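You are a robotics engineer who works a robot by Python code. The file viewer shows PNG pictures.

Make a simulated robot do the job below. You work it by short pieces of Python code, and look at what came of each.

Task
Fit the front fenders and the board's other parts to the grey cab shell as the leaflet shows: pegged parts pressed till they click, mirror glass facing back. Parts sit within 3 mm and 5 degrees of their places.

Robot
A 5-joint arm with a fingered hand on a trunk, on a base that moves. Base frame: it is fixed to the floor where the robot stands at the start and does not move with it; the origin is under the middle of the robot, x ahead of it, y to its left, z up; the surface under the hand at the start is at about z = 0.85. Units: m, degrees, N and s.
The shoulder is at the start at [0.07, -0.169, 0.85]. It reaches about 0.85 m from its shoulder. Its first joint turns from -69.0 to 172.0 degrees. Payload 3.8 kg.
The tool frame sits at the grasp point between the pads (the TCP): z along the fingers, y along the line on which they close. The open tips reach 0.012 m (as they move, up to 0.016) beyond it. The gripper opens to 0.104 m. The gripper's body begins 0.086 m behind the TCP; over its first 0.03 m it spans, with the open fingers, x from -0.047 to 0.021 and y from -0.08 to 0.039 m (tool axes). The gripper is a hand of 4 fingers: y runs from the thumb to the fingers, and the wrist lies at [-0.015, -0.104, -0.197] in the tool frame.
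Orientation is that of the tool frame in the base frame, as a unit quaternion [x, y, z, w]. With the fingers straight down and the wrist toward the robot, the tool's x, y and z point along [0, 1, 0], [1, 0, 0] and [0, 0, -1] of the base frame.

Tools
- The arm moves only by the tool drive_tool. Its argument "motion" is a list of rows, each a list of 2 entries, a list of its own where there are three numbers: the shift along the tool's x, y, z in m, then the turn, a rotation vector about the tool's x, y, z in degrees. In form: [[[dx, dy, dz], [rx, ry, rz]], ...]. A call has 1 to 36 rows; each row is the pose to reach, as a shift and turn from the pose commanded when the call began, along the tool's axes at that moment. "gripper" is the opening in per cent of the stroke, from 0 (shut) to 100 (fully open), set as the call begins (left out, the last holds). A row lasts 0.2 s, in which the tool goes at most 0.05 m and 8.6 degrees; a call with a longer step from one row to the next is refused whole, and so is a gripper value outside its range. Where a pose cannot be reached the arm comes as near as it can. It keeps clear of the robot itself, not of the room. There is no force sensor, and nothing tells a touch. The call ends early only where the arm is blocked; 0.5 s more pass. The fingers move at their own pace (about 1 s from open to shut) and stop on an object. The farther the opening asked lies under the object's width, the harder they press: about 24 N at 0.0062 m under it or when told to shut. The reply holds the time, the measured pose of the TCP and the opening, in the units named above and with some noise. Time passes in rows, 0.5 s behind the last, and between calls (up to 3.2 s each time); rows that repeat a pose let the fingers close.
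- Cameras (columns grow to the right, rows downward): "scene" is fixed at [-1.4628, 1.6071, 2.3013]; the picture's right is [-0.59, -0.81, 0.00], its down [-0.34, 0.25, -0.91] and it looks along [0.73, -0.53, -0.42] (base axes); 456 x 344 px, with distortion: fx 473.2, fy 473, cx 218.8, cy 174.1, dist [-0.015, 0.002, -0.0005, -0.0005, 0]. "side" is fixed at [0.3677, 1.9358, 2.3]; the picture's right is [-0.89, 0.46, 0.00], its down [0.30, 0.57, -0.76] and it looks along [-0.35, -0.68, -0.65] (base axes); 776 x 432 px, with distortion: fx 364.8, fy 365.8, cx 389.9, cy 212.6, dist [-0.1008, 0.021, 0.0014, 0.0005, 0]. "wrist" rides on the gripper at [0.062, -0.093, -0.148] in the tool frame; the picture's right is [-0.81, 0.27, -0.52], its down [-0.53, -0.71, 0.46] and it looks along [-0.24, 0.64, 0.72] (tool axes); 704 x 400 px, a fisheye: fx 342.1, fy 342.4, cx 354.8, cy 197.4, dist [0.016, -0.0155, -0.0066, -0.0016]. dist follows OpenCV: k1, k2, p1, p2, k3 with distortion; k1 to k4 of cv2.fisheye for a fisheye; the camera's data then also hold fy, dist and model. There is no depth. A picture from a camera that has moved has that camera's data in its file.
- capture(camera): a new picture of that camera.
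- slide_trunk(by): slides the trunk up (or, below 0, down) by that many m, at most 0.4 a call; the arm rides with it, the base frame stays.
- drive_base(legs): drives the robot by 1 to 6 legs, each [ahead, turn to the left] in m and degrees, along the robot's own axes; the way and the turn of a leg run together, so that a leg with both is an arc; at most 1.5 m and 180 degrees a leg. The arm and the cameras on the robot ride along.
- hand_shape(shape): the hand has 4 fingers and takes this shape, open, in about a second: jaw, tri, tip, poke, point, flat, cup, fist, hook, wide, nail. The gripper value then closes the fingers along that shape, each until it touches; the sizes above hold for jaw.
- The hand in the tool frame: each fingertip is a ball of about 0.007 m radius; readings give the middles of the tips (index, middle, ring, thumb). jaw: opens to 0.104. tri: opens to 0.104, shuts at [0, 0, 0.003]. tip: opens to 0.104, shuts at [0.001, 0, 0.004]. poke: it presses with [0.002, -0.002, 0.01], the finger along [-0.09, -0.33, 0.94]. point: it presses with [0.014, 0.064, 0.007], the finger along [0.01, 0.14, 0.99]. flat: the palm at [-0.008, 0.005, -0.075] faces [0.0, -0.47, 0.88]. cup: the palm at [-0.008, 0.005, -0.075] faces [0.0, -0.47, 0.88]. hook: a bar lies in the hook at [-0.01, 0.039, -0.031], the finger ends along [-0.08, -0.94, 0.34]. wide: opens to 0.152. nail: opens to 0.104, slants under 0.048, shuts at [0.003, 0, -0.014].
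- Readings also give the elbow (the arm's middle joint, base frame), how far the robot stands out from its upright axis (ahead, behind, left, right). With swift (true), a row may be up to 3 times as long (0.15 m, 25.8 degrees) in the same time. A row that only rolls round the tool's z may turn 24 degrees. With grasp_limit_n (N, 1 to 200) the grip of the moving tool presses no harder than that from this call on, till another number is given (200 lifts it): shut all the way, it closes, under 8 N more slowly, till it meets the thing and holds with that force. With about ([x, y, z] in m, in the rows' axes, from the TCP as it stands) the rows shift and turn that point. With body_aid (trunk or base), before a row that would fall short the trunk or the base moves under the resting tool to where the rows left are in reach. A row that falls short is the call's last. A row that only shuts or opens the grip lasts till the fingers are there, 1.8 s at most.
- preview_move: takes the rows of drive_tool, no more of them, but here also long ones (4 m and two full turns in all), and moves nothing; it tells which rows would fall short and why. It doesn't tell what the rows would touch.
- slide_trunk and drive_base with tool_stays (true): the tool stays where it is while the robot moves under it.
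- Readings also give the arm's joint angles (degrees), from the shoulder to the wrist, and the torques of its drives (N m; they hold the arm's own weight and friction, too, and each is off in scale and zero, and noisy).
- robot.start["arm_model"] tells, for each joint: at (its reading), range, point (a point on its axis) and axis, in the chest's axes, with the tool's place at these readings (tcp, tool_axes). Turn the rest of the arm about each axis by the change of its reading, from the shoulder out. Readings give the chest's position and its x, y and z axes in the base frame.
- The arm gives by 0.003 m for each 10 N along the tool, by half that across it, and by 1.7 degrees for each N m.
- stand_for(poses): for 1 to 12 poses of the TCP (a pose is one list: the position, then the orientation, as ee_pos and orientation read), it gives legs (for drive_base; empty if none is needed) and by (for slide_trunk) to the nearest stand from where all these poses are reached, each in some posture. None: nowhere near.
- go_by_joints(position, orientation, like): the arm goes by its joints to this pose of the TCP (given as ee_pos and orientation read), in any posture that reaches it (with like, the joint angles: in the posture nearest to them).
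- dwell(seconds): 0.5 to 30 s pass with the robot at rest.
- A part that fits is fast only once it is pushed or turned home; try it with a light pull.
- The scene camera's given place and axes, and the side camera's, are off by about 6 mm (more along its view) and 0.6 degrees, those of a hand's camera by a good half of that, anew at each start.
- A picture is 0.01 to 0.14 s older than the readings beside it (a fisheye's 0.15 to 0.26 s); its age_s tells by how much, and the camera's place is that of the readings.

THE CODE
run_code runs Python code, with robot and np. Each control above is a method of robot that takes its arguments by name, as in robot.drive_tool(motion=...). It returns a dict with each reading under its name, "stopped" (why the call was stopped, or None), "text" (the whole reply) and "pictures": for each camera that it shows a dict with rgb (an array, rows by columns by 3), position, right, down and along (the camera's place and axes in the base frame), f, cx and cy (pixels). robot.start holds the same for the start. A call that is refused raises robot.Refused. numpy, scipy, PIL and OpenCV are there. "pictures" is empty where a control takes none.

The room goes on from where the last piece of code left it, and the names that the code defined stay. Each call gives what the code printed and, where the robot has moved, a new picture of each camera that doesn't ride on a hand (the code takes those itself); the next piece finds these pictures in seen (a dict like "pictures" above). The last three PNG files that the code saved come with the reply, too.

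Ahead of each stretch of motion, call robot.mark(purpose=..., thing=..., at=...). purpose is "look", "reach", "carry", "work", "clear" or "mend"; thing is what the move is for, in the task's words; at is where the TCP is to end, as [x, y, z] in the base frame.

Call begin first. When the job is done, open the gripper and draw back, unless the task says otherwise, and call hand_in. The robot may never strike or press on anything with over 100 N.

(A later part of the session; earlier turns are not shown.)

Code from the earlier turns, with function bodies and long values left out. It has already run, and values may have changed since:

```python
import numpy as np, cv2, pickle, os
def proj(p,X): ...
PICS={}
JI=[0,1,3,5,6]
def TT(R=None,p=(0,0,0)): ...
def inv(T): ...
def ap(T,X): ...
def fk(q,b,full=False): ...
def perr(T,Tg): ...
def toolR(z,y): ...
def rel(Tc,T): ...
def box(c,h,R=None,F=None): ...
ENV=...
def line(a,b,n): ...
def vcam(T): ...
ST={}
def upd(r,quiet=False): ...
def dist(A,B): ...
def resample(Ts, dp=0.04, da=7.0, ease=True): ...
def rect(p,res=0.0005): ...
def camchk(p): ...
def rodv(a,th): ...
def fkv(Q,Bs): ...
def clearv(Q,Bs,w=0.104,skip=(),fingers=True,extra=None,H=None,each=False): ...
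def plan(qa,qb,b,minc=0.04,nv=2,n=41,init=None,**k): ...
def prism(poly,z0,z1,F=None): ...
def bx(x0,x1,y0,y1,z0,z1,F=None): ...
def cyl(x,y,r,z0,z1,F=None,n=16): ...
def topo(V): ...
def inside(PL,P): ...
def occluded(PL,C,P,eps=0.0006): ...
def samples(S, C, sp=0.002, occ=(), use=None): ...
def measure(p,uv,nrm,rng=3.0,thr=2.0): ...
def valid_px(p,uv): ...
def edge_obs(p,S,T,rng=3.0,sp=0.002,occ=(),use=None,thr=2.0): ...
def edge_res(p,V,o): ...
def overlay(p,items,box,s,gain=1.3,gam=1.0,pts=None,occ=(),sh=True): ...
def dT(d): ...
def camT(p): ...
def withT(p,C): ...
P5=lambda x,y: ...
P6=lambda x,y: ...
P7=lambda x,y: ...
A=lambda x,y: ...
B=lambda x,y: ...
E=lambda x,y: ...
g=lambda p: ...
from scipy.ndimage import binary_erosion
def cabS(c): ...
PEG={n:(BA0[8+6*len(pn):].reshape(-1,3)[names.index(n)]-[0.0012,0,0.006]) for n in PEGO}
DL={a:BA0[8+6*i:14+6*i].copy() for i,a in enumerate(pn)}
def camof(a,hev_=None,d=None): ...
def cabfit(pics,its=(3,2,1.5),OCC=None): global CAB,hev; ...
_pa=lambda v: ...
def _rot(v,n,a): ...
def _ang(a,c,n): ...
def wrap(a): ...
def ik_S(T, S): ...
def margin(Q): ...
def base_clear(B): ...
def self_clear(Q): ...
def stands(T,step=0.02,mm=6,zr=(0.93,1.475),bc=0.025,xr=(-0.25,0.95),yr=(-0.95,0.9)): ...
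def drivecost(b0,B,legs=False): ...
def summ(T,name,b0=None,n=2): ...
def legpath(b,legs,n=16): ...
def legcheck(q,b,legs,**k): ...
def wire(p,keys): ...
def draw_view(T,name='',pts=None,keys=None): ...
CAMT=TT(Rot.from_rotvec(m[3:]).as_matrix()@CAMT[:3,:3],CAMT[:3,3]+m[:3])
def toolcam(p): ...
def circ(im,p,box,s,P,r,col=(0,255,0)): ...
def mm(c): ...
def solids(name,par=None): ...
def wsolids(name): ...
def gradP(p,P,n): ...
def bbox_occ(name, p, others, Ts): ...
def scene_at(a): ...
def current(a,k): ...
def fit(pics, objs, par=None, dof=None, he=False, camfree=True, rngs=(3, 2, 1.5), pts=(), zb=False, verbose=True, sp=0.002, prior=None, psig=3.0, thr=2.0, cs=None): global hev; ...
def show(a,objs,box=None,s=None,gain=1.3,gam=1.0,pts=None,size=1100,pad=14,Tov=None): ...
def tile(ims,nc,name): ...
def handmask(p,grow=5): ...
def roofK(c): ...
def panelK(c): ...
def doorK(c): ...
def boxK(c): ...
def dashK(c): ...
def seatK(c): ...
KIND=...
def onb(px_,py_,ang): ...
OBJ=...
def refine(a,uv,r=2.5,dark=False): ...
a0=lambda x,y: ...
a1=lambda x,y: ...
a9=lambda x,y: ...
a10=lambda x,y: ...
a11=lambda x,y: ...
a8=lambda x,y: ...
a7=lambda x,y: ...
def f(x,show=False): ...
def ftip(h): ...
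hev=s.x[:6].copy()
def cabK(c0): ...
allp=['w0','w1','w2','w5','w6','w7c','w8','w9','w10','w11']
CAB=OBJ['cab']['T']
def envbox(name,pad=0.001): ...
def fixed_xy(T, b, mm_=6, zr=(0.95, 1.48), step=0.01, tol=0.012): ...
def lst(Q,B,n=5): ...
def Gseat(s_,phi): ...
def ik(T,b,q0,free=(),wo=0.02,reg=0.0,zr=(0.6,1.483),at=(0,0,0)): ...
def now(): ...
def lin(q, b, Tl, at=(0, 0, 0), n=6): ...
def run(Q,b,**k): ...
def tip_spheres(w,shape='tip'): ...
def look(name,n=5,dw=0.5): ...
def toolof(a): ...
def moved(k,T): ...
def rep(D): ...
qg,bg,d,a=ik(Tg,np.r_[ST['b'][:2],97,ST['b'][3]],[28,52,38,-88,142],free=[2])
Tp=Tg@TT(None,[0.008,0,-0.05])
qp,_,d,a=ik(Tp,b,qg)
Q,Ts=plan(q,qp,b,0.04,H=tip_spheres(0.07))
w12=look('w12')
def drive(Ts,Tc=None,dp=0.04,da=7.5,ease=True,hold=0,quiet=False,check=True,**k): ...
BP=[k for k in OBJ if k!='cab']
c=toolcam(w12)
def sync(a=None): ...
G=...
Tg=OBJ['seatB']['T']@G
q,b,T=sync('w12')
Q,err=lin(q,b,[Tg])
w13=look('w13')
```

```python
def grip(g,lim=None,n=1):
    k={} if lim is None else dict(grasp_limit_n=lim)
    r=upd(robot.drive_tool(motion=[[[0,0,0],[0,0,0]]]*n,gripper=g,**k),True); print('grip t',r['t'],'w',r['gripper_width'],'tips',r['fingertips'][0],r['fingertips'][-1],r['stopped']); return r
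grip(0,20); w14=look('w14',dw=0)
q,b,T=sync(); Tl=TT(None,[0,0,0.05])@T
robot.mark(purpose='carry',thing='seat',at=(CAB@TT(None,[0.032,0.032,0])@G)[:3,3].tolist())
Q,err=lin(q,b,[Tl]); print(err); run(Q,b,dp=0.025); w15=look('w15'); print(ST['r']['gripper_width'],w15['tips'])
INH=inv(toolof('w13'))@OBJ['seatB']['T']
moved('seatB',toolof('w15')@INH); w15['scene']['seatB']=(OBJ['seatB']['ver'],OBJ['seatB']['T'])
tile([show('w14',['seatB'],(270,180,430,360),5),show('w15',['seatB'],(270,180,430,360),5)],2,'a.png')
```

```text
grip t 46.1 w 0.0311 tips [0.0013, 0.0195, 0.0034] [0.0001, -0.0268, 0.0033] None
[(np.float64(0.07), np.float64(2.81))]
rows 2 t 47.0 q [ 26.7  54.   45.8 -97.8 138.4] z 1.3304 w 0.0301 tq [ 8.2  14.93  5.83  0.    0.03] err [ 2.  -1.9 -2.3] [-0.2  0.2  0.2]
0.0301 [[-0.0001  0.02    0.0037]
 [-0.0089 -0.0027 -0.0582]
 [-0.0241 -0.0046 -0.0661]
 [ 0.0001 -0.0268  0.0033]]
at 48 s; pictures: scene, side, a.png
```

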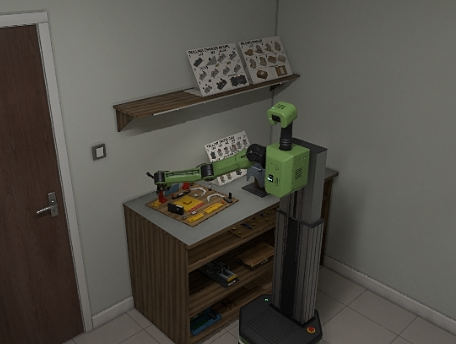

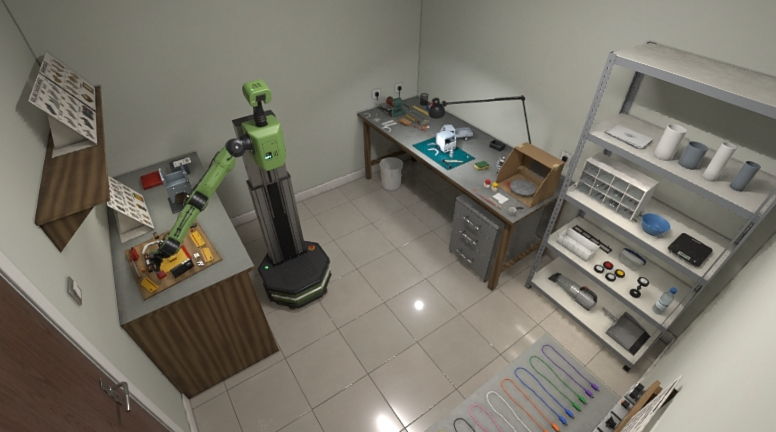

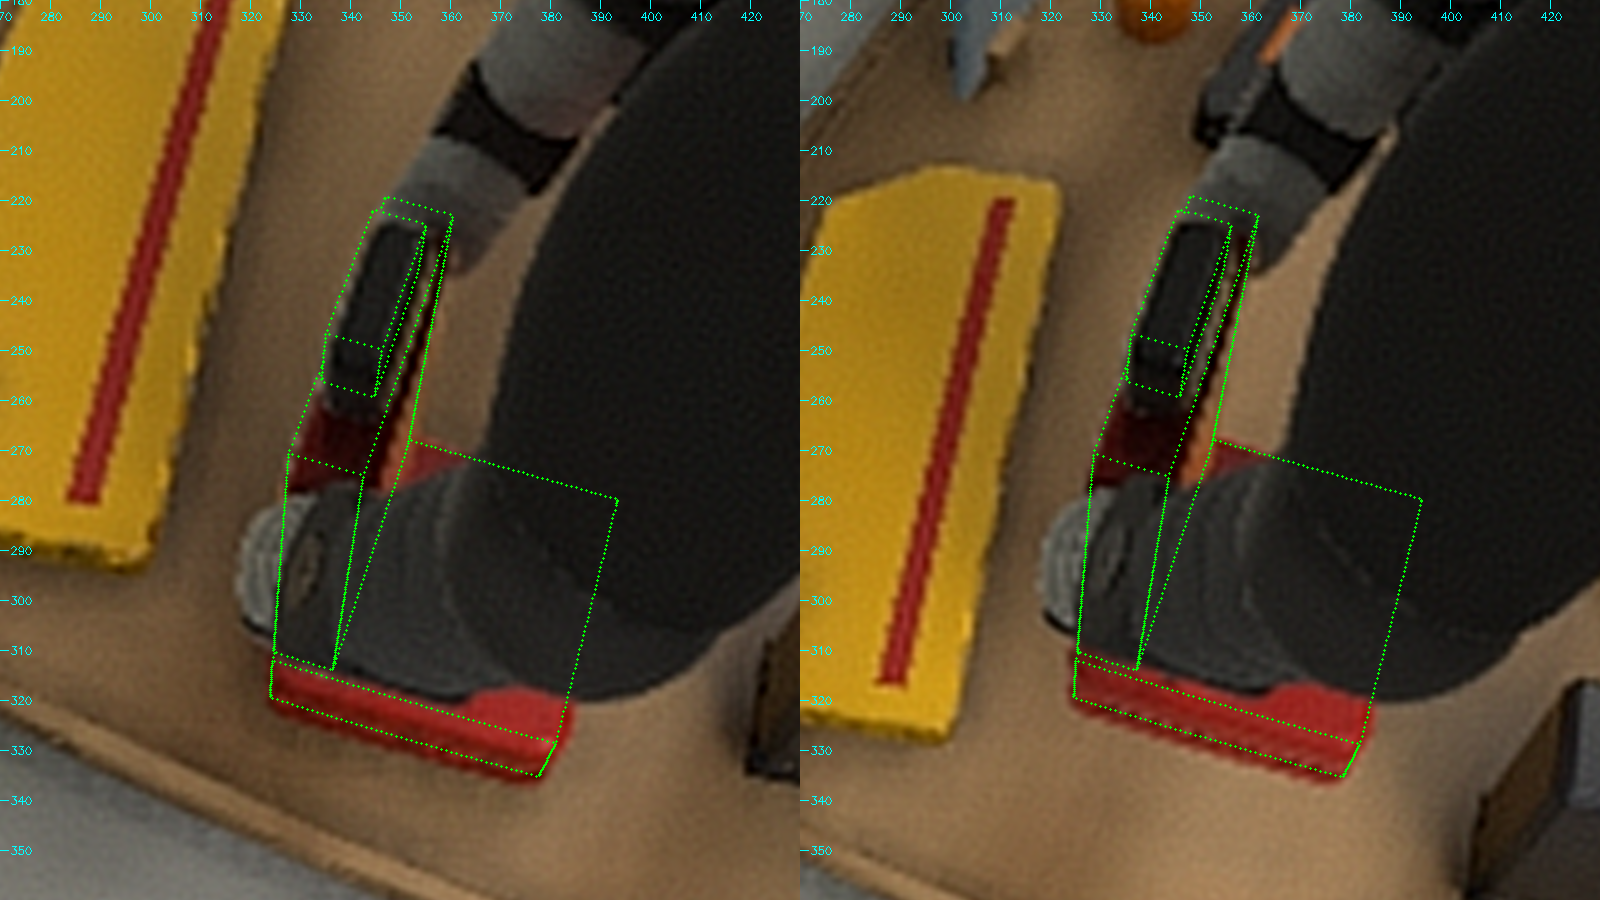

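```python
lib10=r'''
def handmask(p,grow=3):
    m=np.ones((400,704),np.uint8); I2=lambda a:tuple(int(round(x)) for x in a)
    cv2.fillPoly(m,[np.array([(418,122),(424,108),(434,101),(455,98),(500,113),(565,133),(605,156),(650,123),(704,118),(704,400),(562,400),(543,335),(495,305),(474,264),(462,262),(415,300),(372,290),(366,266),(371,237),(383,210),(396,190),(402,150)],np.int32)],0)
    c=toolcam(p); tips=p.get('tips'); sh=p.get('shape','jaw')
    if tips is None: tips=np.array(robot.start['fingertips'])
    def cap(a,ra,b_,rb):
        for t in np.linspace(0,1,14): cv2.circle(m,I2(np.array(a)*(1-t)+np.array(b_)*t),int(round(ra*(1-t)+rb*t)),0,-1)
    for i,t in enumerate(tips):
        u=proj(c,t)[0]; r=0.0072/np.linalg.norm(t-c['position'])*342
        if i==3:
            y=-t[1]
            if t[2]<-0.006 and y<0.04: ip=np.array([342,316])+(0.0225-y)*np.array([500,-1500]); mc=np.array([397,306])+(0.0225-y)*np.array([100,-500])
            else:
                ys=[0.007,0.0268,0.038,0.058,0.085]; ip=[np.interp(y,ys,[357,346,340,333,330]),np.interp(y,ys,[262,297,316,335,360])]; mc=[np.interp(y,ys,[390,386,385,380,378]),np.interp(y,ys,[278,294,300,297,305])]
            cap(u,r,ip,20); cap(ip,22,mc,26); cap(mc,26,(420,240),52)
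        elif t[2]>-0.03:
            d=proj(c,t+[0,0.002+(0.012 if t[2]<-0.006 else 0),-0.02])[0]; k=(u+np.array([425,135]))/2+[2,-8]; cap(u,r,d,r+1.5); cap(d,r+1.5,k,r+4); cap(k,r+4,(420,140),20)
    return binary_erosion(m>0,iterations=grow,border_value=1).astype(np.uint8)
def handpic(a,k):
    n='h_'+a; p=withT(PICS[a],CAMT); p['scene']={k:(OBJ[k].get('ver',0),OBJ[k]['T'])}; PICS[n]=p; DL[n]=np.zeros(6); return n
def inhand(k,pics,T,piv,sig,rngs=(3,2,1.5,1.5),box=(260,170,440,350),s=5,par=None,pts=(),thr=2.0,name='a.png',gain=1.5,gam=0.85):
    o=OBJ[k]; keep=o['T']; o['T']=T.copy(); o['piv']=np.array(piv,float); hp=[handpic(a,k) for a in pics]
    fit(hp,[k],par=par,dof={k:list(range(6))},camfree=False,rngs=rngs,prior={k:sig},sp=0.001,pts=[('h_'+x[0],)+tuple(x[1:]) for x in pts],thr=thr,psig=0.7)
    out=o['T'].copy(); ims=[]
    for n in hp[-2:]:
        im=show(n,[k],box,s,gain,gam); mk=cv2.resize(PICS[n]['mask'][box[1]:box[3],box[0]:box[2]],(im.shape[1],im.shape[0]),interpolation=cv2.INTER_NEAREST); im[cv2.Canny(mk*255,50,100)>0]=(60,60,255); ims.append(im)
    if name: tile(ims,2,name)
    o['T']=keep; o.pop('piv'); Dm=inv(T@TT(None,piv))@out@TT(None,piv); print('change at pinch',*rep(Dm)); return out
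def setin(k,a,H):
    moved(k,toolof(a)@H); PICS[a]['scene'][k]=(OBJ[k]['ver'],OBJ[k]['T'].copy()); PICS[a]['skip']=set(PICS[a].get('skip',()))|{k}
def part_spheres(k,H,step=0.008):
    L=[]
    for V in solids(k):
        n=len(V)//2; N,E=topo(V)
        for i,j,_,_ in E: L.append(line(V[i],V[j],max(2,int(np.linalg.norm(V[i]-V[j])/step)+1)))
    P=np.unique(np.concatenate(L).round(4),axis=0); return np.c_[ap(H,P),np.zeros(len(P))]
'''
open('lib10.py','w').write(lib10); exec(lib10)
for a in ('w12','w13','w14','w15'): PICS[a]['mask']=handmask(PICS[a])
H0=INH.copy(); pv=np.array([0.015,0,0.061]); mid=w15['tips'][[0,3]].mean(0); H0[1,3]+=mid[1]-ap(H0,pv)[1]
INH=inhand('seatB',['w14','w15'],H0,pv,[.0005,.0007,.0005,.03,.03,.03])
print(ap(inv(INH),w15['tips'][[0,3]])*1000)
Tpl=CAB=OBJ['cab']['T']; Tpl=CAB@TT(None,[0.032,0.032,0])@inv(INH)
lst(*fixed_xy(Tpl,ST['b']),n=8)
```

```text
seatB h_w14:242/0.41 h_w15:236/0.49
  sd seatB [0.05 0.3  0.43 4.78 1.8  3.58]
change at pinch [-0.14 -0.16  0.28] [-0.88 -0.93  1.81]
[[ 13.4267 -23.2009  60.8552]
 [ 15.0235  23.5684  61.5736]]
   q [-11.  45. 103. -92. 133.] b [ 0.179  0.002 30.708  1.48 ] m [23.]
   q [ -8.  44. 106. -95. 130.] b [ 0.178  0.    29.213  1.46 ] m [20.]
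   q [ -7.  44. 107. -96. 128.] b [ 0.18   0.003 28.091  1.45 ] m [19.]
   q [  -4.   44.  109. -100.  125.] b [ 0.179  0.001 26.963  1.43 ] m [15.]
   q [  -3.   44.  110. -101.  124.] b [ 0.181  0.003 26.     1.42 ] m [14.]
   q [   0.   43.  112. -104.  121.] b [ 0.178  0.    25.223  1.4  ] m [11.]
   q [   1.   43.  113. -106.  120.] b [ 0.18   0.002 24.417  1.39 ] m [9.]
   q [   4.   43.  115. -109.  117.] b [ 0.18   0.002 23.463  1.37 ] m [6.]
at 48 s; pictures: a.png
```

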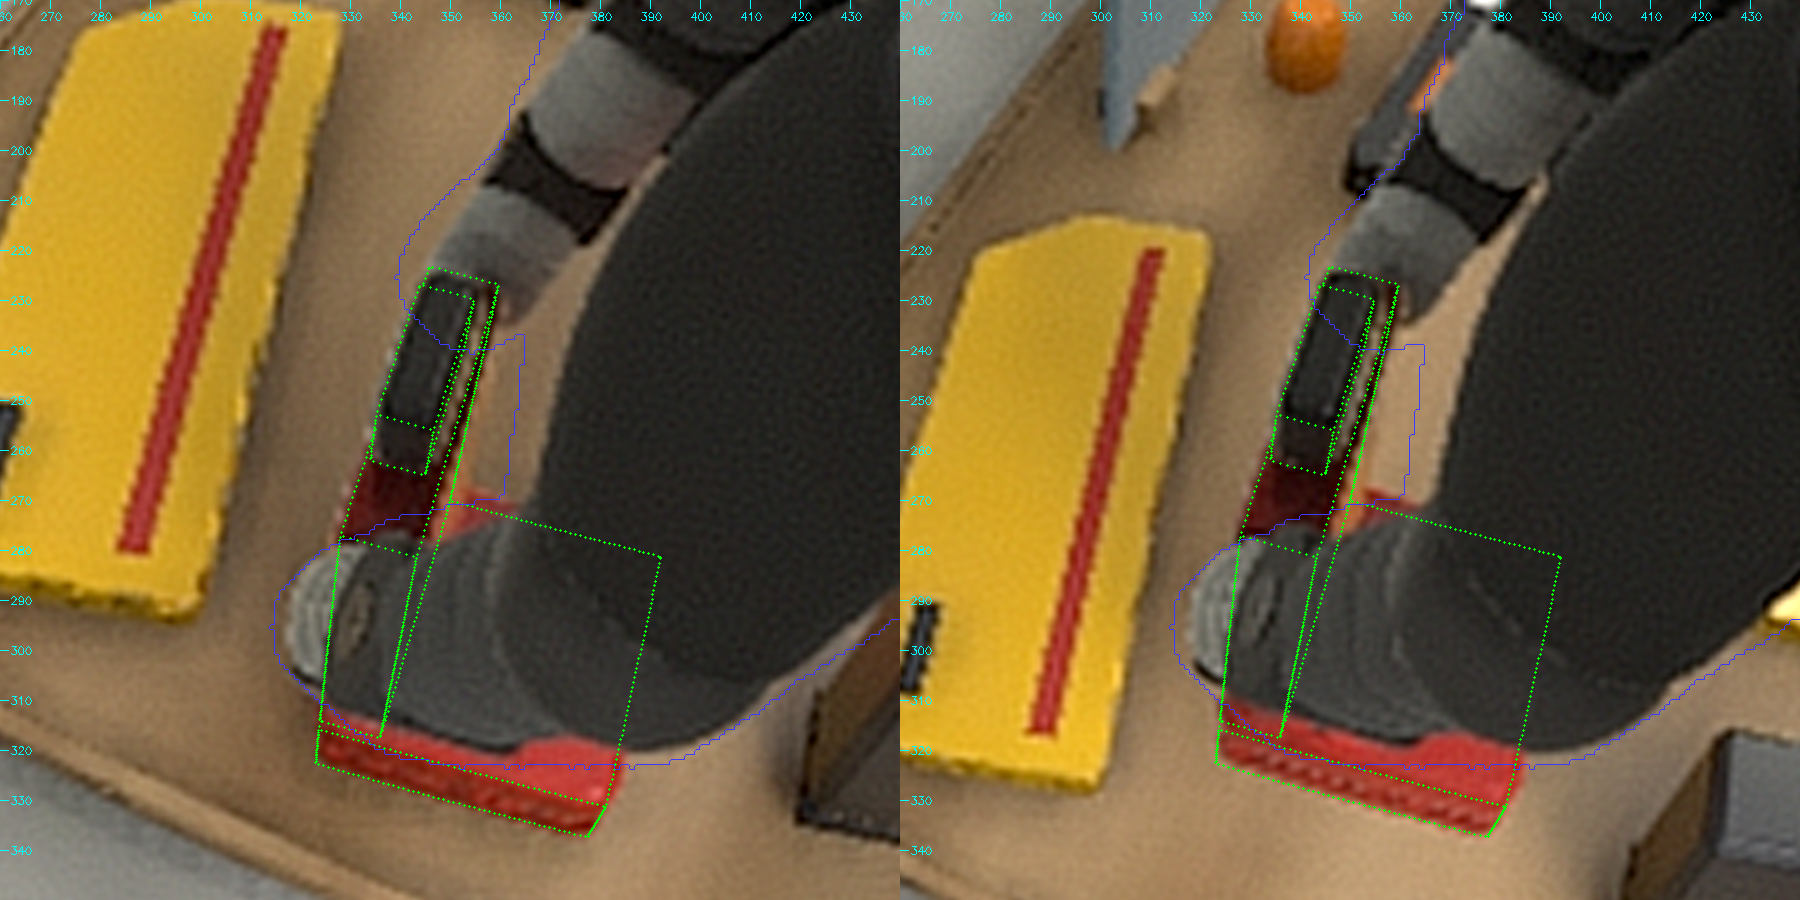

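```python
Tcur=OBJ['seatB']['T'].copy(); OBJ['seatB']['T']=OBJ['seatB']['T0'].copy(); OBJ['seatB']['ver']=0
KIND['seat'][1].update(ch=16,lean=0)
fit(['w0','w9','w10','w11','w12','w13'],['seatA','seatB'],par={'seat':['l','w','ch','b0','b1','bh','bw','h0','h1','hh','hw']},dof={'seatA':[0,1,5],'seatB':[0,1,5]},camfree=False,rngs=(2,1.5,1.5),psig=1.0,sp=0.001)
tile([show('w13',['seatB'],size=650,gain=1.8,gam=0.8),show('w12',['seatB'],size=650,gain=1.8,gam=0.8),show('w11',['seatB'],size=650),show('w12',['seatA'],size=650)],2,'b.png')
H0=inv(toolof('w13'))@OBJ['seatB']['T']; OBJ['seatB']['T0']=OBJ['seatB']['T'].copy(); OBJ['seatB']['ver']=1; OBJ['seatB']['T']=Tcur
H0[1,3]+=mid[1]-ap(H0,pv)[1]
INH=inhand('seatB',['w14','w15'],H0,pv,[.0005,.0007,.0005,.03,.03,.03])
print(ap(inv(INH),w15['tips'][[0,3]])*1000)
```

```text
seatA w0:547/0.44 w9:340/0.48 w10:6/0.23 w12:556/0.39 w13:551/0.35
  seatB w0:217/0.28 w9:534/0.28 w10:551/0.29 w11:470/0.28 w12:371/0.34 w13:271/0.56
seat {'l': 18.8, 'w': 18.9, 'ch': 14.5, 'b0': 11.1, 'b1': 19.2, 'bh': 68.4, 'bw': 17.3, 'h0': 12.6, 'h1': 18.7, 'hh': 77.7, 'hw': 8.2}
  sd seatA [0.09 0.1  4.49]
  sd seatB [0.09 0.07 2.77]
  seatB h_w14:246/0.44 h_w15:232/0.53
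  sd seatB [0.05 0.27 0.44 4.11 1.81 3.59]
change at pinch [-0.28  0.05  0.3 ] [-1.18 -1.36  1.32]
[[ 13.6484 -23.405   60.7194]
 [ 15.3759  23.3557  61.6642]]
at 48 s; pictures: b.png, a.png
```

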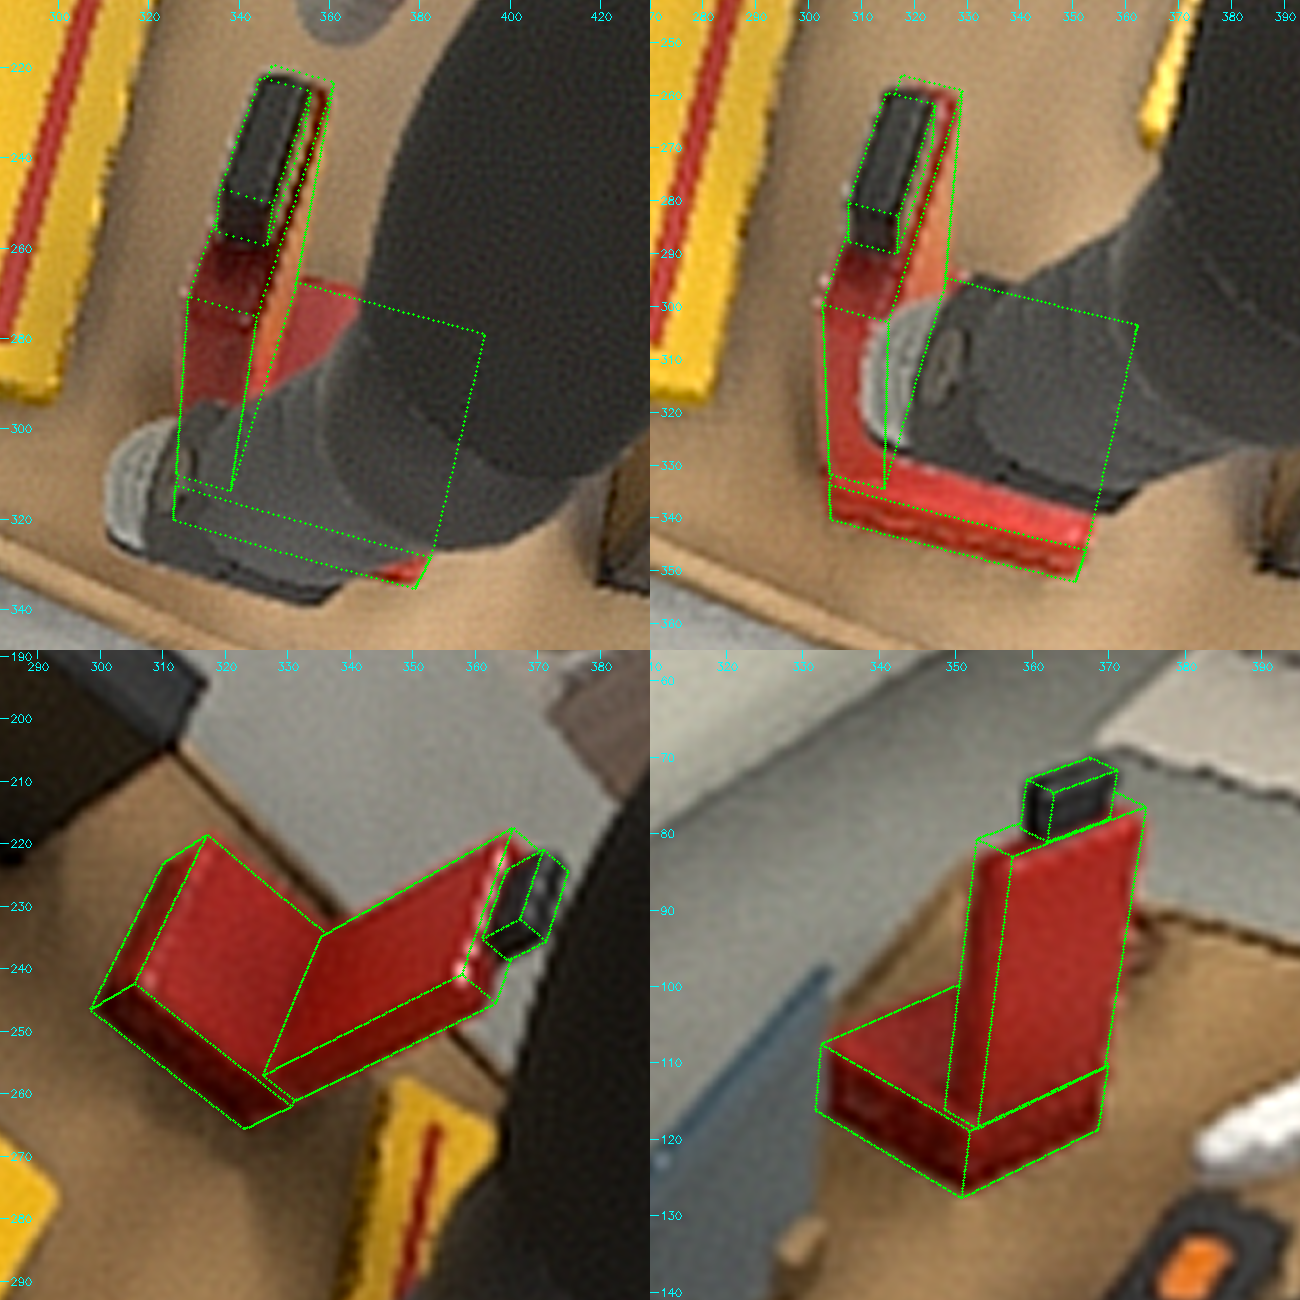

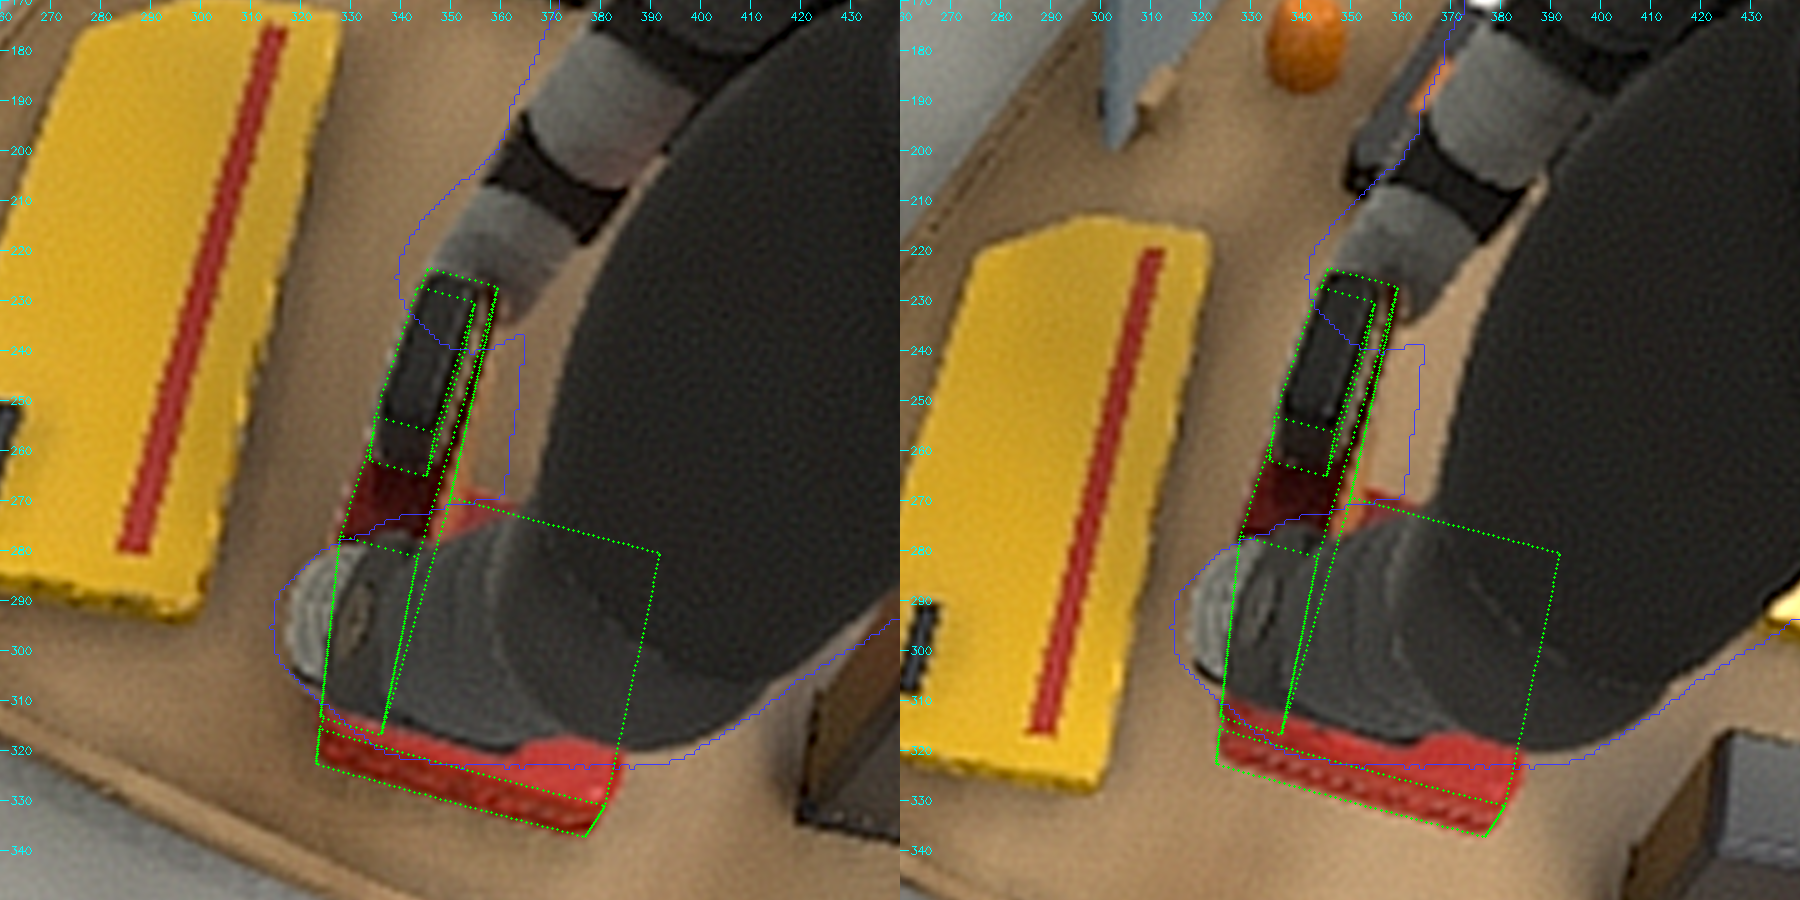

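```python
def vbox(V,F,pad=0.0):
    lo,hi=V.min(0),V.max(0); return box((lo+hi)/2,(hi-lo)/2+pad,F=F)
def setcab():
    global CAB
    CAB=OBJ['cab']['T']; c=mm(KIND['cab'][1]); hw,hl=c['hw'],c['hl']
    for k in [k for k in ENV if k in('cab','brk') or k.startswith('c_')]: del ENV[k]
    D={'floor':bx(-hl,hl,-hw,hw,-0.064,0),'front':bx(-hl-0.004,-hl+0.01,-hw,hw,-0.064,c['zs']),'rear':bx(hl-0.006,hl,-hw,hw,0,c['zt']),'post':bx(-0.03,0.04,-0.035,0.035,-0.12,-0.06),'plate':bx(-0.095,0.095,-0.095,0.095,-0.125,-0.118)}
    for s,n in ((1,'L'),(-1,'R')):
        D['side'+n]=bx(-hl,hl,s*(hw-0.006),s*hw,0,c['zs']); D['rp'+n]=bx(hl-0.014,hl,s*0.06,s*hw,c['zs'],c['zt']+0.004); D['fp'+n]=bx(-hl,-hl+0.014,s*0.06,s*hw,c['zs'],c['zt']+0.004); D['brk'+n]=bx(-hl,-hl+0.014,s*hw,s*0.104,0.059,0.068)
    for k,V in D.items(): ENV['c_'+k]=vbox(V,CAB)
setcab(); del ENV['seatB']
INH=INH@TT(None,[-0.0003,-0.0004,0])
HS=np.r_[tip_spheres(0.033),part_spheres('seatB',INH)]
Pl=CAB@TT(None,[0.032,0.032,0]); Tpl=Pl@inv(INH); AT=INH[:3,3]
qf,bf,d,a=ik(Tpl,np.r_[ST['b'][:2],28,1.46],[-8,44,106,-95,130],free=[2]); print(qf,bf,d,a,clearv([qf],bf,each=True,H=tip_spheres(0.033)))
def offs(dx,dy,dz,T,F=None): return TT(None,(CAB if F is None else F)[:3,:3]@np.array([dx,dy,dz]))@T
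Qd,err=lin(qf,bf,[offs(0,0,0.008,Tpl),offs(-0.008,-0.002,0.03,Tpl),offs(-0.02,-0.004,0.075,Tpl),offs(-0.025,-0.004,0.135,Tpl)],at=AT); print(err,Qd[-1])
for i in range(0,len(Qd),6): print(clearv(Qd[i:i+1],bf,each=True,H=HS))
qa=Qd[-1]; print(legcheck(qa,bf,[[0,ST['b'][2]-bf[2]]],H=HS))
```

```text
[ -7.1504  43.8365 105.3172 -95.2119 128.7346] [ 0.1785  0.001  28.8368  1.46  ] 4.996003610813204e-13 4.216333559150619e-15 {'c_floor': 0.0547, 'c_front': 0.0538, 'c_rear': 0.0092, 'c_sideL': 0.0101, 'c_rpL': 0.0041, 'c_fpL': 0.0218, 'c_brkL': 0.0555, 'c_rpR': 0.0469}
[(np.float64(0.01), np.float64(0.54)), (np.float64(0.04), np.float64(2.47)), (np.float64(0.1), np.float64(6.12)), (np.float64(0.33), np.float64(12.91))] [ -11.7271   57.6787  129.9684 -115.      134.2658]
{'c_floor': -0.0, 'c_front': 0.0538, 'c_rear': 0.0092, 'c_post': 0.06, 'c_sideL': 0.0101, 'c_rpL': 0.0041, 'c_fpL': 0.0218, 'c_brkL': 0.0555, 'c_rpR': 0.0469}
{'c_floor': 0.0078, 'c_front': 0.0572, 'c_rear': 0.0093, 'c_sideL': 0.0137, 'c_rpL': 0.0038, 'c_fpL': 0.0245, 'c_brkL': 0.0597, 'c_rpR': 0.0478}
{'c_floor': 0.029, 'c_rear': 0.0175, 'c_sideL': 0.019, 'c_rpL': 0.0109, 'c_fpL': 0.0305, 'c_rpR': 0.0546}
{'c_front': 0.0561, 'c_rear': 0.0322, 'c_sideL': 0.0272, 'c_rpL': 0.0268, 'c_fpL': 0.0506, 'c_brkL': 0.0567}
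{'c_rear': 0.0441, 'c_rpL': 0.0373, 'c_fpL': 0.0478}
({'c_rear': 0.0285, 'c_rpL': 0.0216, 'c_fpL': 0.0478}, 0.038, array([ 0.1785,  0.001 , 96.8514,  1.46  ]))
at 48 s; pictures: none, as the robot has not moved
```

```python
qa=Qd[-1].copy(); qa[3]=-109; print(legcheck(qa,bf,[[0,ST['b'][2]-bf[2]]],H=HS))
upd(robot.slide_trunk(by=round(1.46-ST['b'][3],4)),True)
q,b,T=sync(); Q,Ts=plan(q,qa,b,0.04,H=HS); print(clearv(Q,b,each=True,H=HS),self_clear(Q).min())
drive(Ts)
upd(robot.drive_base(legs=[[0,round(bf[2]-ST['b'][2],1)]]))
w16=look('w16'); w16['skip']={'seatB'}; fit(['w16'],['cab'],rngs=(3,2,1.5))
q,b,T=sync('w16'); print(b,ik(Tpl,b,qf,at=AT)[2:],ik(Tpl,b,qf,free=[3]))
tile([show('w16',['cab','seatB'],(150,60,550,400),3.3,Tov={'seatB':toolof('w16')@INH})],1,'a.png')
```

```text
({'c_rear': 0.0282, 'c_rpL': 0.0227}, 0.038, array([ 0.1785,  0.001 , 96.8514,  1.46  ]))
{} 0.1552788456511856
rows 10 t 52.1 q [ -11.5   57.6  129.7 -108.7  134.2] z 1.4594 w 0.0306 tq [ 5.43 10.27  4.87  0.29  0.01] err [-0.8  1.3 -0.6] [ 0.1  0.1 -0. ]
t 55.4 stop None tcp [0.7555, -0.2302, 1.1746] q [ -11.6   57.5  129.8 -108.8  134.3] b [ 0.1784 -0.001  28.4385  1.46  ] w 0.0306 tq [ 5.58 10.86  5.49  0.19  0.01]
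  cab w16:514/0.23
  cam w16 [-0.   0.8  0.2 -1.1 -0.9  0.1]
[ 0.1786 -0.0007 28.56    1.46  ] (np.float64(0.005955798588490243), np.float64(0.40832327362215814)) (array([ -6.469 ,  43.7518, 106.1823, -96.3787, 128.0545]), array([ 0.1786, -0.0007, 28.56  ,  1.4538]), np.float64(2.5438405243138007e-13), np.float64(1.930316253682378e-14))
at 56 s; pictures: scene, side, a.png
```

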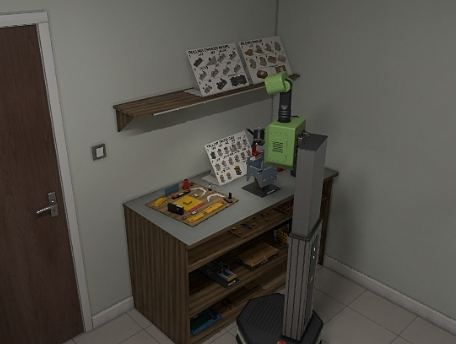

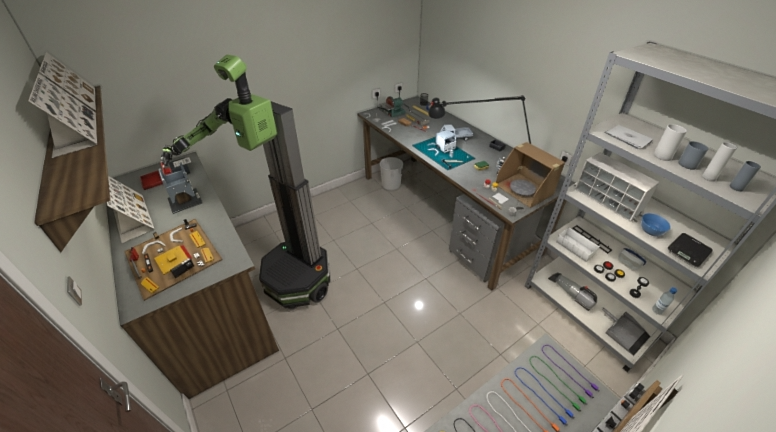

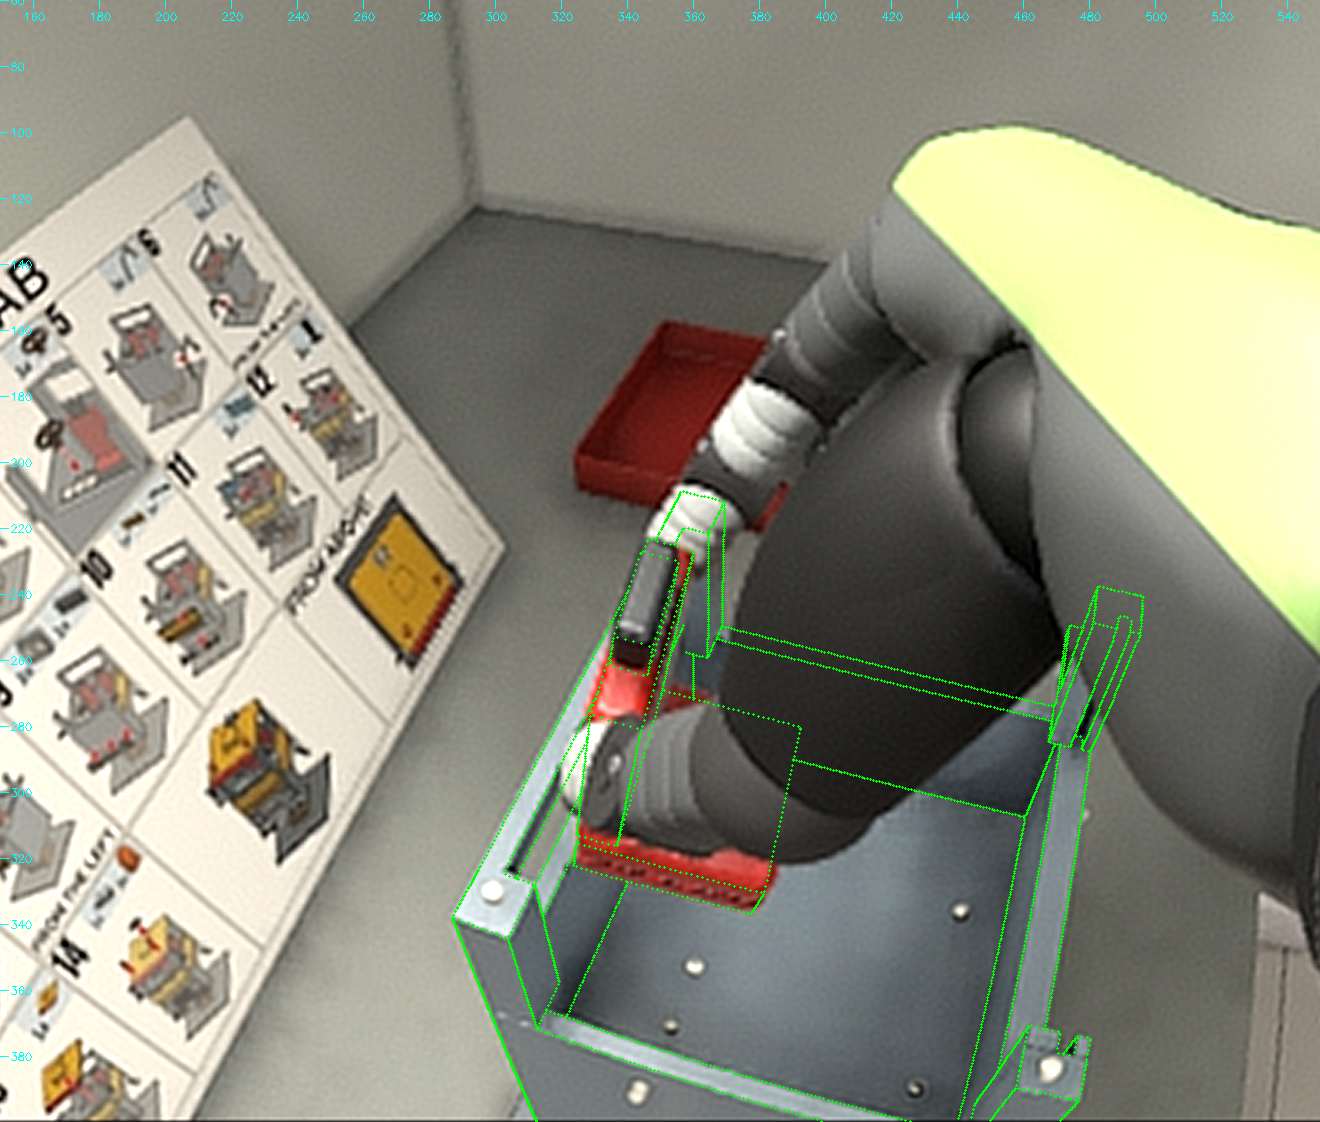

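```python
def where(a,H,Pl):
    D=inv(Pl)@toolof(a)@H; return rep(D)
Q,err=lin(q,b,[offs(-0.018,-0.004,0.075,Tpl),offs(-0.008,-0.002,0.03,Tpl),offs(0,0,0.010,Tpl)],at=AT); print(err,clearv(Q,b,each=True,H=HS))
run(Q,b,dp=0.025); w17=look('w17'); w17['skip']={'seatB'}; w17['scene']['seatB']=(OBJ['seatB']['ver'],0); OBJ['seatB']['T']=toolof('w17')@INH
fit(['w17'],['cab'],rngs=(2,1.5,1.5)); print(where('w17',INH,Pl))
PG=lambda *n:ap(CAB,[PEG[k]*[1,s_,1] for k in n for s_ in (1,-1)])
tile([show('w17',['cab','seatB'],(230,100,530,400),4.2,Tov={'seatB':toolof('w17')@INH},pts=PG('seatO','seatI','topR','topF'))],1,'a.png')
```

```text
[(np.float64(0.09), np.float64(5.54)), (np.float64(0.03), np.float64(2.03)), (np.float64(0.0), np.float64(0.25))] {'c_floor': 0.0099, 'c_front': 0.0577, 'c_rear': 0.0092, 'c_sideL': 0.0154, 'c_rpL': 0.004, 'c_fpL': 0.0257, 'c_brkL': 0.0585, 'c_rpR': 0.0473}
rows 7 t 57.6 q [ -6.2  44.  106.9 -97.5 127.9] z 1.4601 w 0.0306 tq [ 6.08 10.45  5.96  0.35 -0.02] err [-0.4 -0.8  0.9] [-0.1 -0.  -0.2]
  cab w17:639/0.29
  cam w17 [ 0.   1.5  1.8 -1.4  0.6 -0.5]
(array([-0.11, -0.33,  9.93]), array([-0.15,  0.04, -0.28]))
at 58 s; pictures: scene, side, a.png
```

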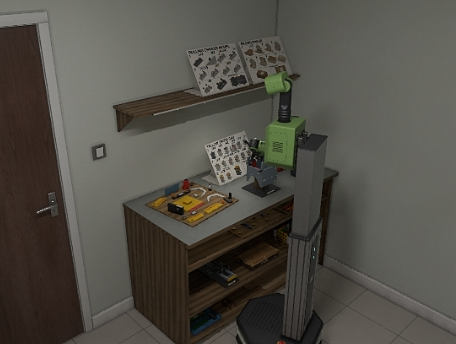

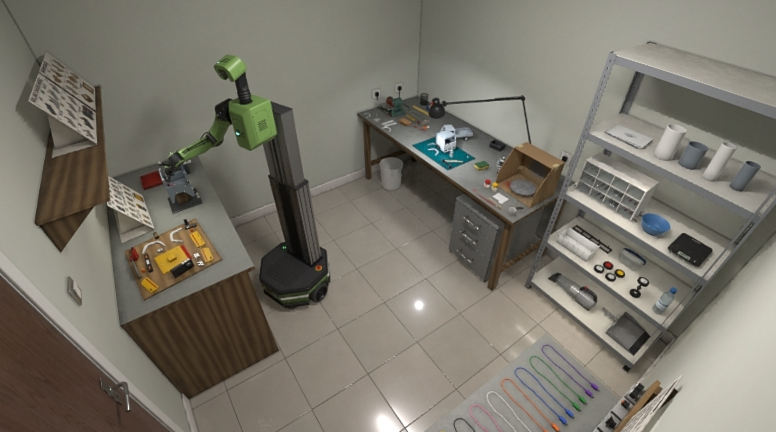

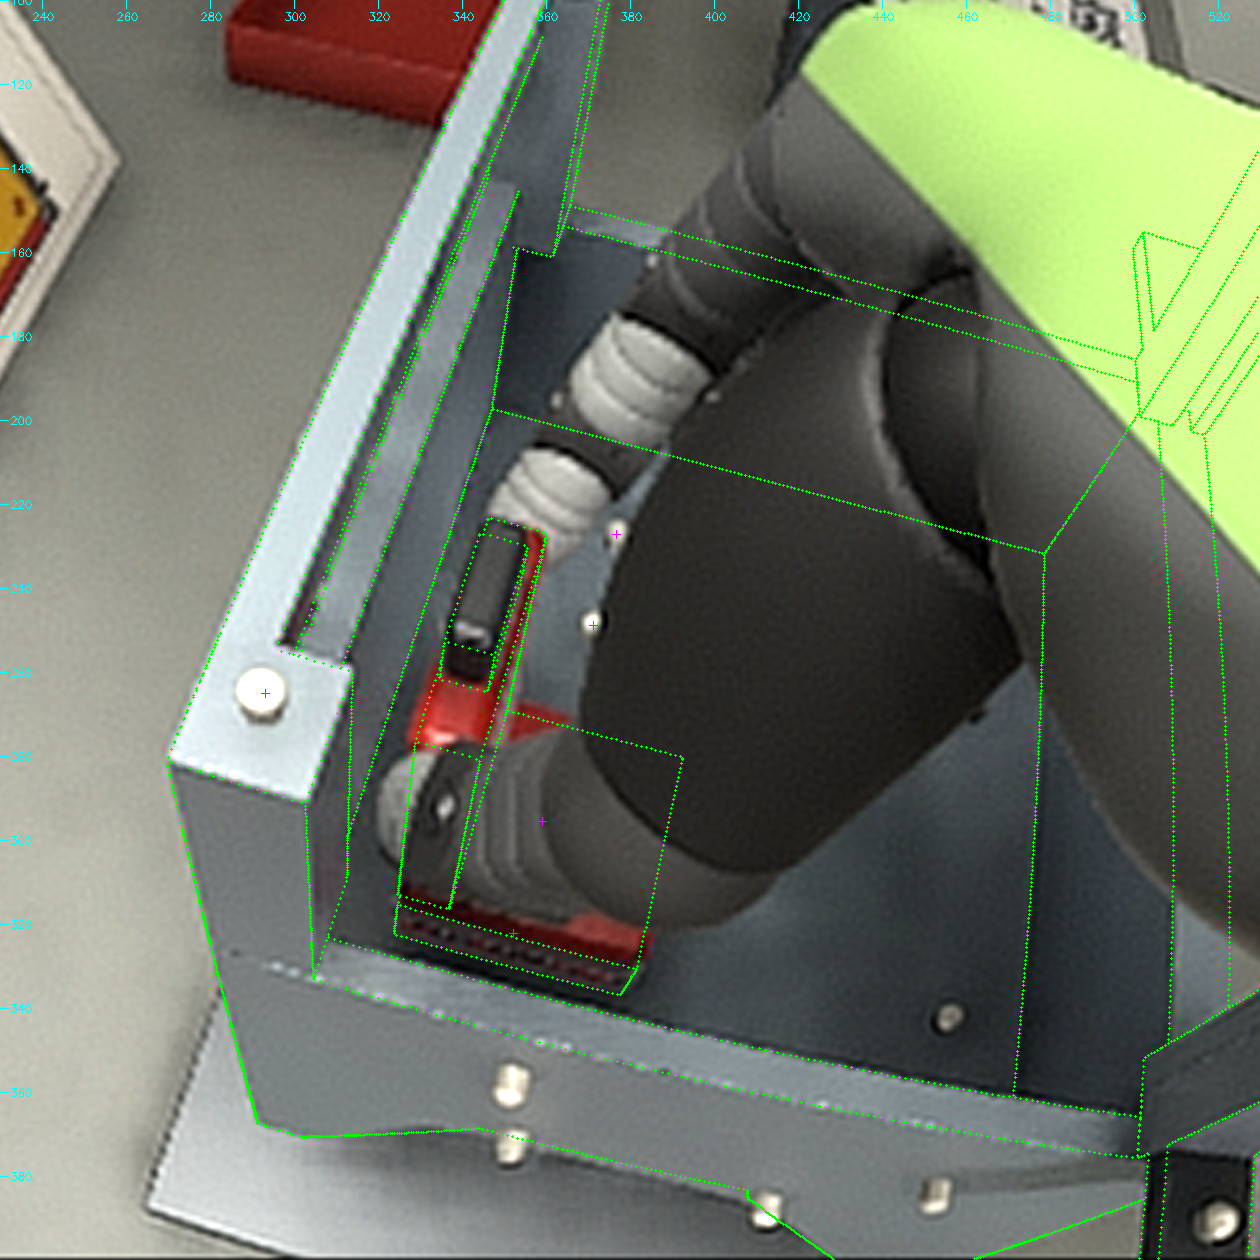

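```python
def nudge(Tc,Tt,at,n=3,hold=0,b=None,quiet=False,**k):
    # Tc: the pose taken as commanded; move straight to Tt (put on the reachable set)
    b=ST['bb'] if b is None else b
    q0,_,_,_=ik(Tc,b,ST['q'],at=at); Q,err=lin(q0,b,Tt if isinstance(Tt,list) else [Tt],at=at,n=n); Ts=[fk(q,b) for q in Q]
    rows=[rel(Ts[0],T) for T in Ts[1:]]+[rel(Ts[0],Ts[-1])]*hold
    r=upd(robot.drive_tool(motion=rows,**k),True)
    if not quiet: print('nudge',err,'t',r['t'],r['stopped'],'w',r['gripper_width'],'tq',np.array(r['joint torques'])[JI],'z',ST['b'][3],[l for l in r['text'].split('\n') if 'short' in l or 'block' in l])
    return Ts[-1]
def peek(name,k,H,Pl,objs=('cab',),dw=0.5,rngs=(2.5,1.5,1.5),cs=None):
    p=look(name,dw=dw); p['skip']={k}; OBJ[k]['T']=(camT(p)@inv(CAMT))@H; p['scene'][k]=(OBJ[k].get('ver',0),OBJ[k]['T'].copy())
    fit([name],list(objs),rngs=rngs,cs=cs or [.001]*3+[.002]*3); OBJ[k]['T']=toolof(name)@H; print(name,'part off',*where(name,H,Pl),'tips',p['tips'][[0,-1]].tolist()); return p
q,b,T=sync('w17'); ST['bb']=b
robot.mark(purpose='work',thing='seat',at=Tpl[:3,3].tolist())
Tc=nudge(T,[offs(0,0,0.006,Tpl),offs(0,0,-0.001,Tpl)],AT,n=2)
w18=peek('w18','seatB',INH,Pl)
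H2=inhand('seatB',['w17','w18'][1:],INH,pv,[.0005,.0007,.0005,.03,.03,.03],name=None); print(where('w18',H2,Pl))
tile([show(a,['cab','seatB'],(280,200,420,360),6,Tov={'seatB':toolof(a)@INH}) for a in ('w17','w18')],2,'a.png')
```

```text
nudge [(np.float64(0.0), np.float64(0.1)), (np.float64(0.01), np.float64(0.56))] t 59.3 None w 0.0306 tq [4.74 9.85 6.02 0.13 0.05] z 1.4601 []
  cab w18:608/0.25
  cam w18 [-0.   0.4  0.7 -1.8  0.7  0.5]
w18 part off [-0.1 -0.2 -0.6] [0.37 0.21 0.38] tips [[0.0003, 0.02, 0.0038], [-0.001, -0.0263, 0.0018]]
  sd seatB [ 0.5  0.7  0.5 30.  30.  30. ]
change at pinch [-0.  0.  0.] [0. 0. 0.]
(array([-0.1, -0.2, -0.6]), array([0.37, 0.21, 0.38]))
at 60 s; pictures: scene, side, a.png
```

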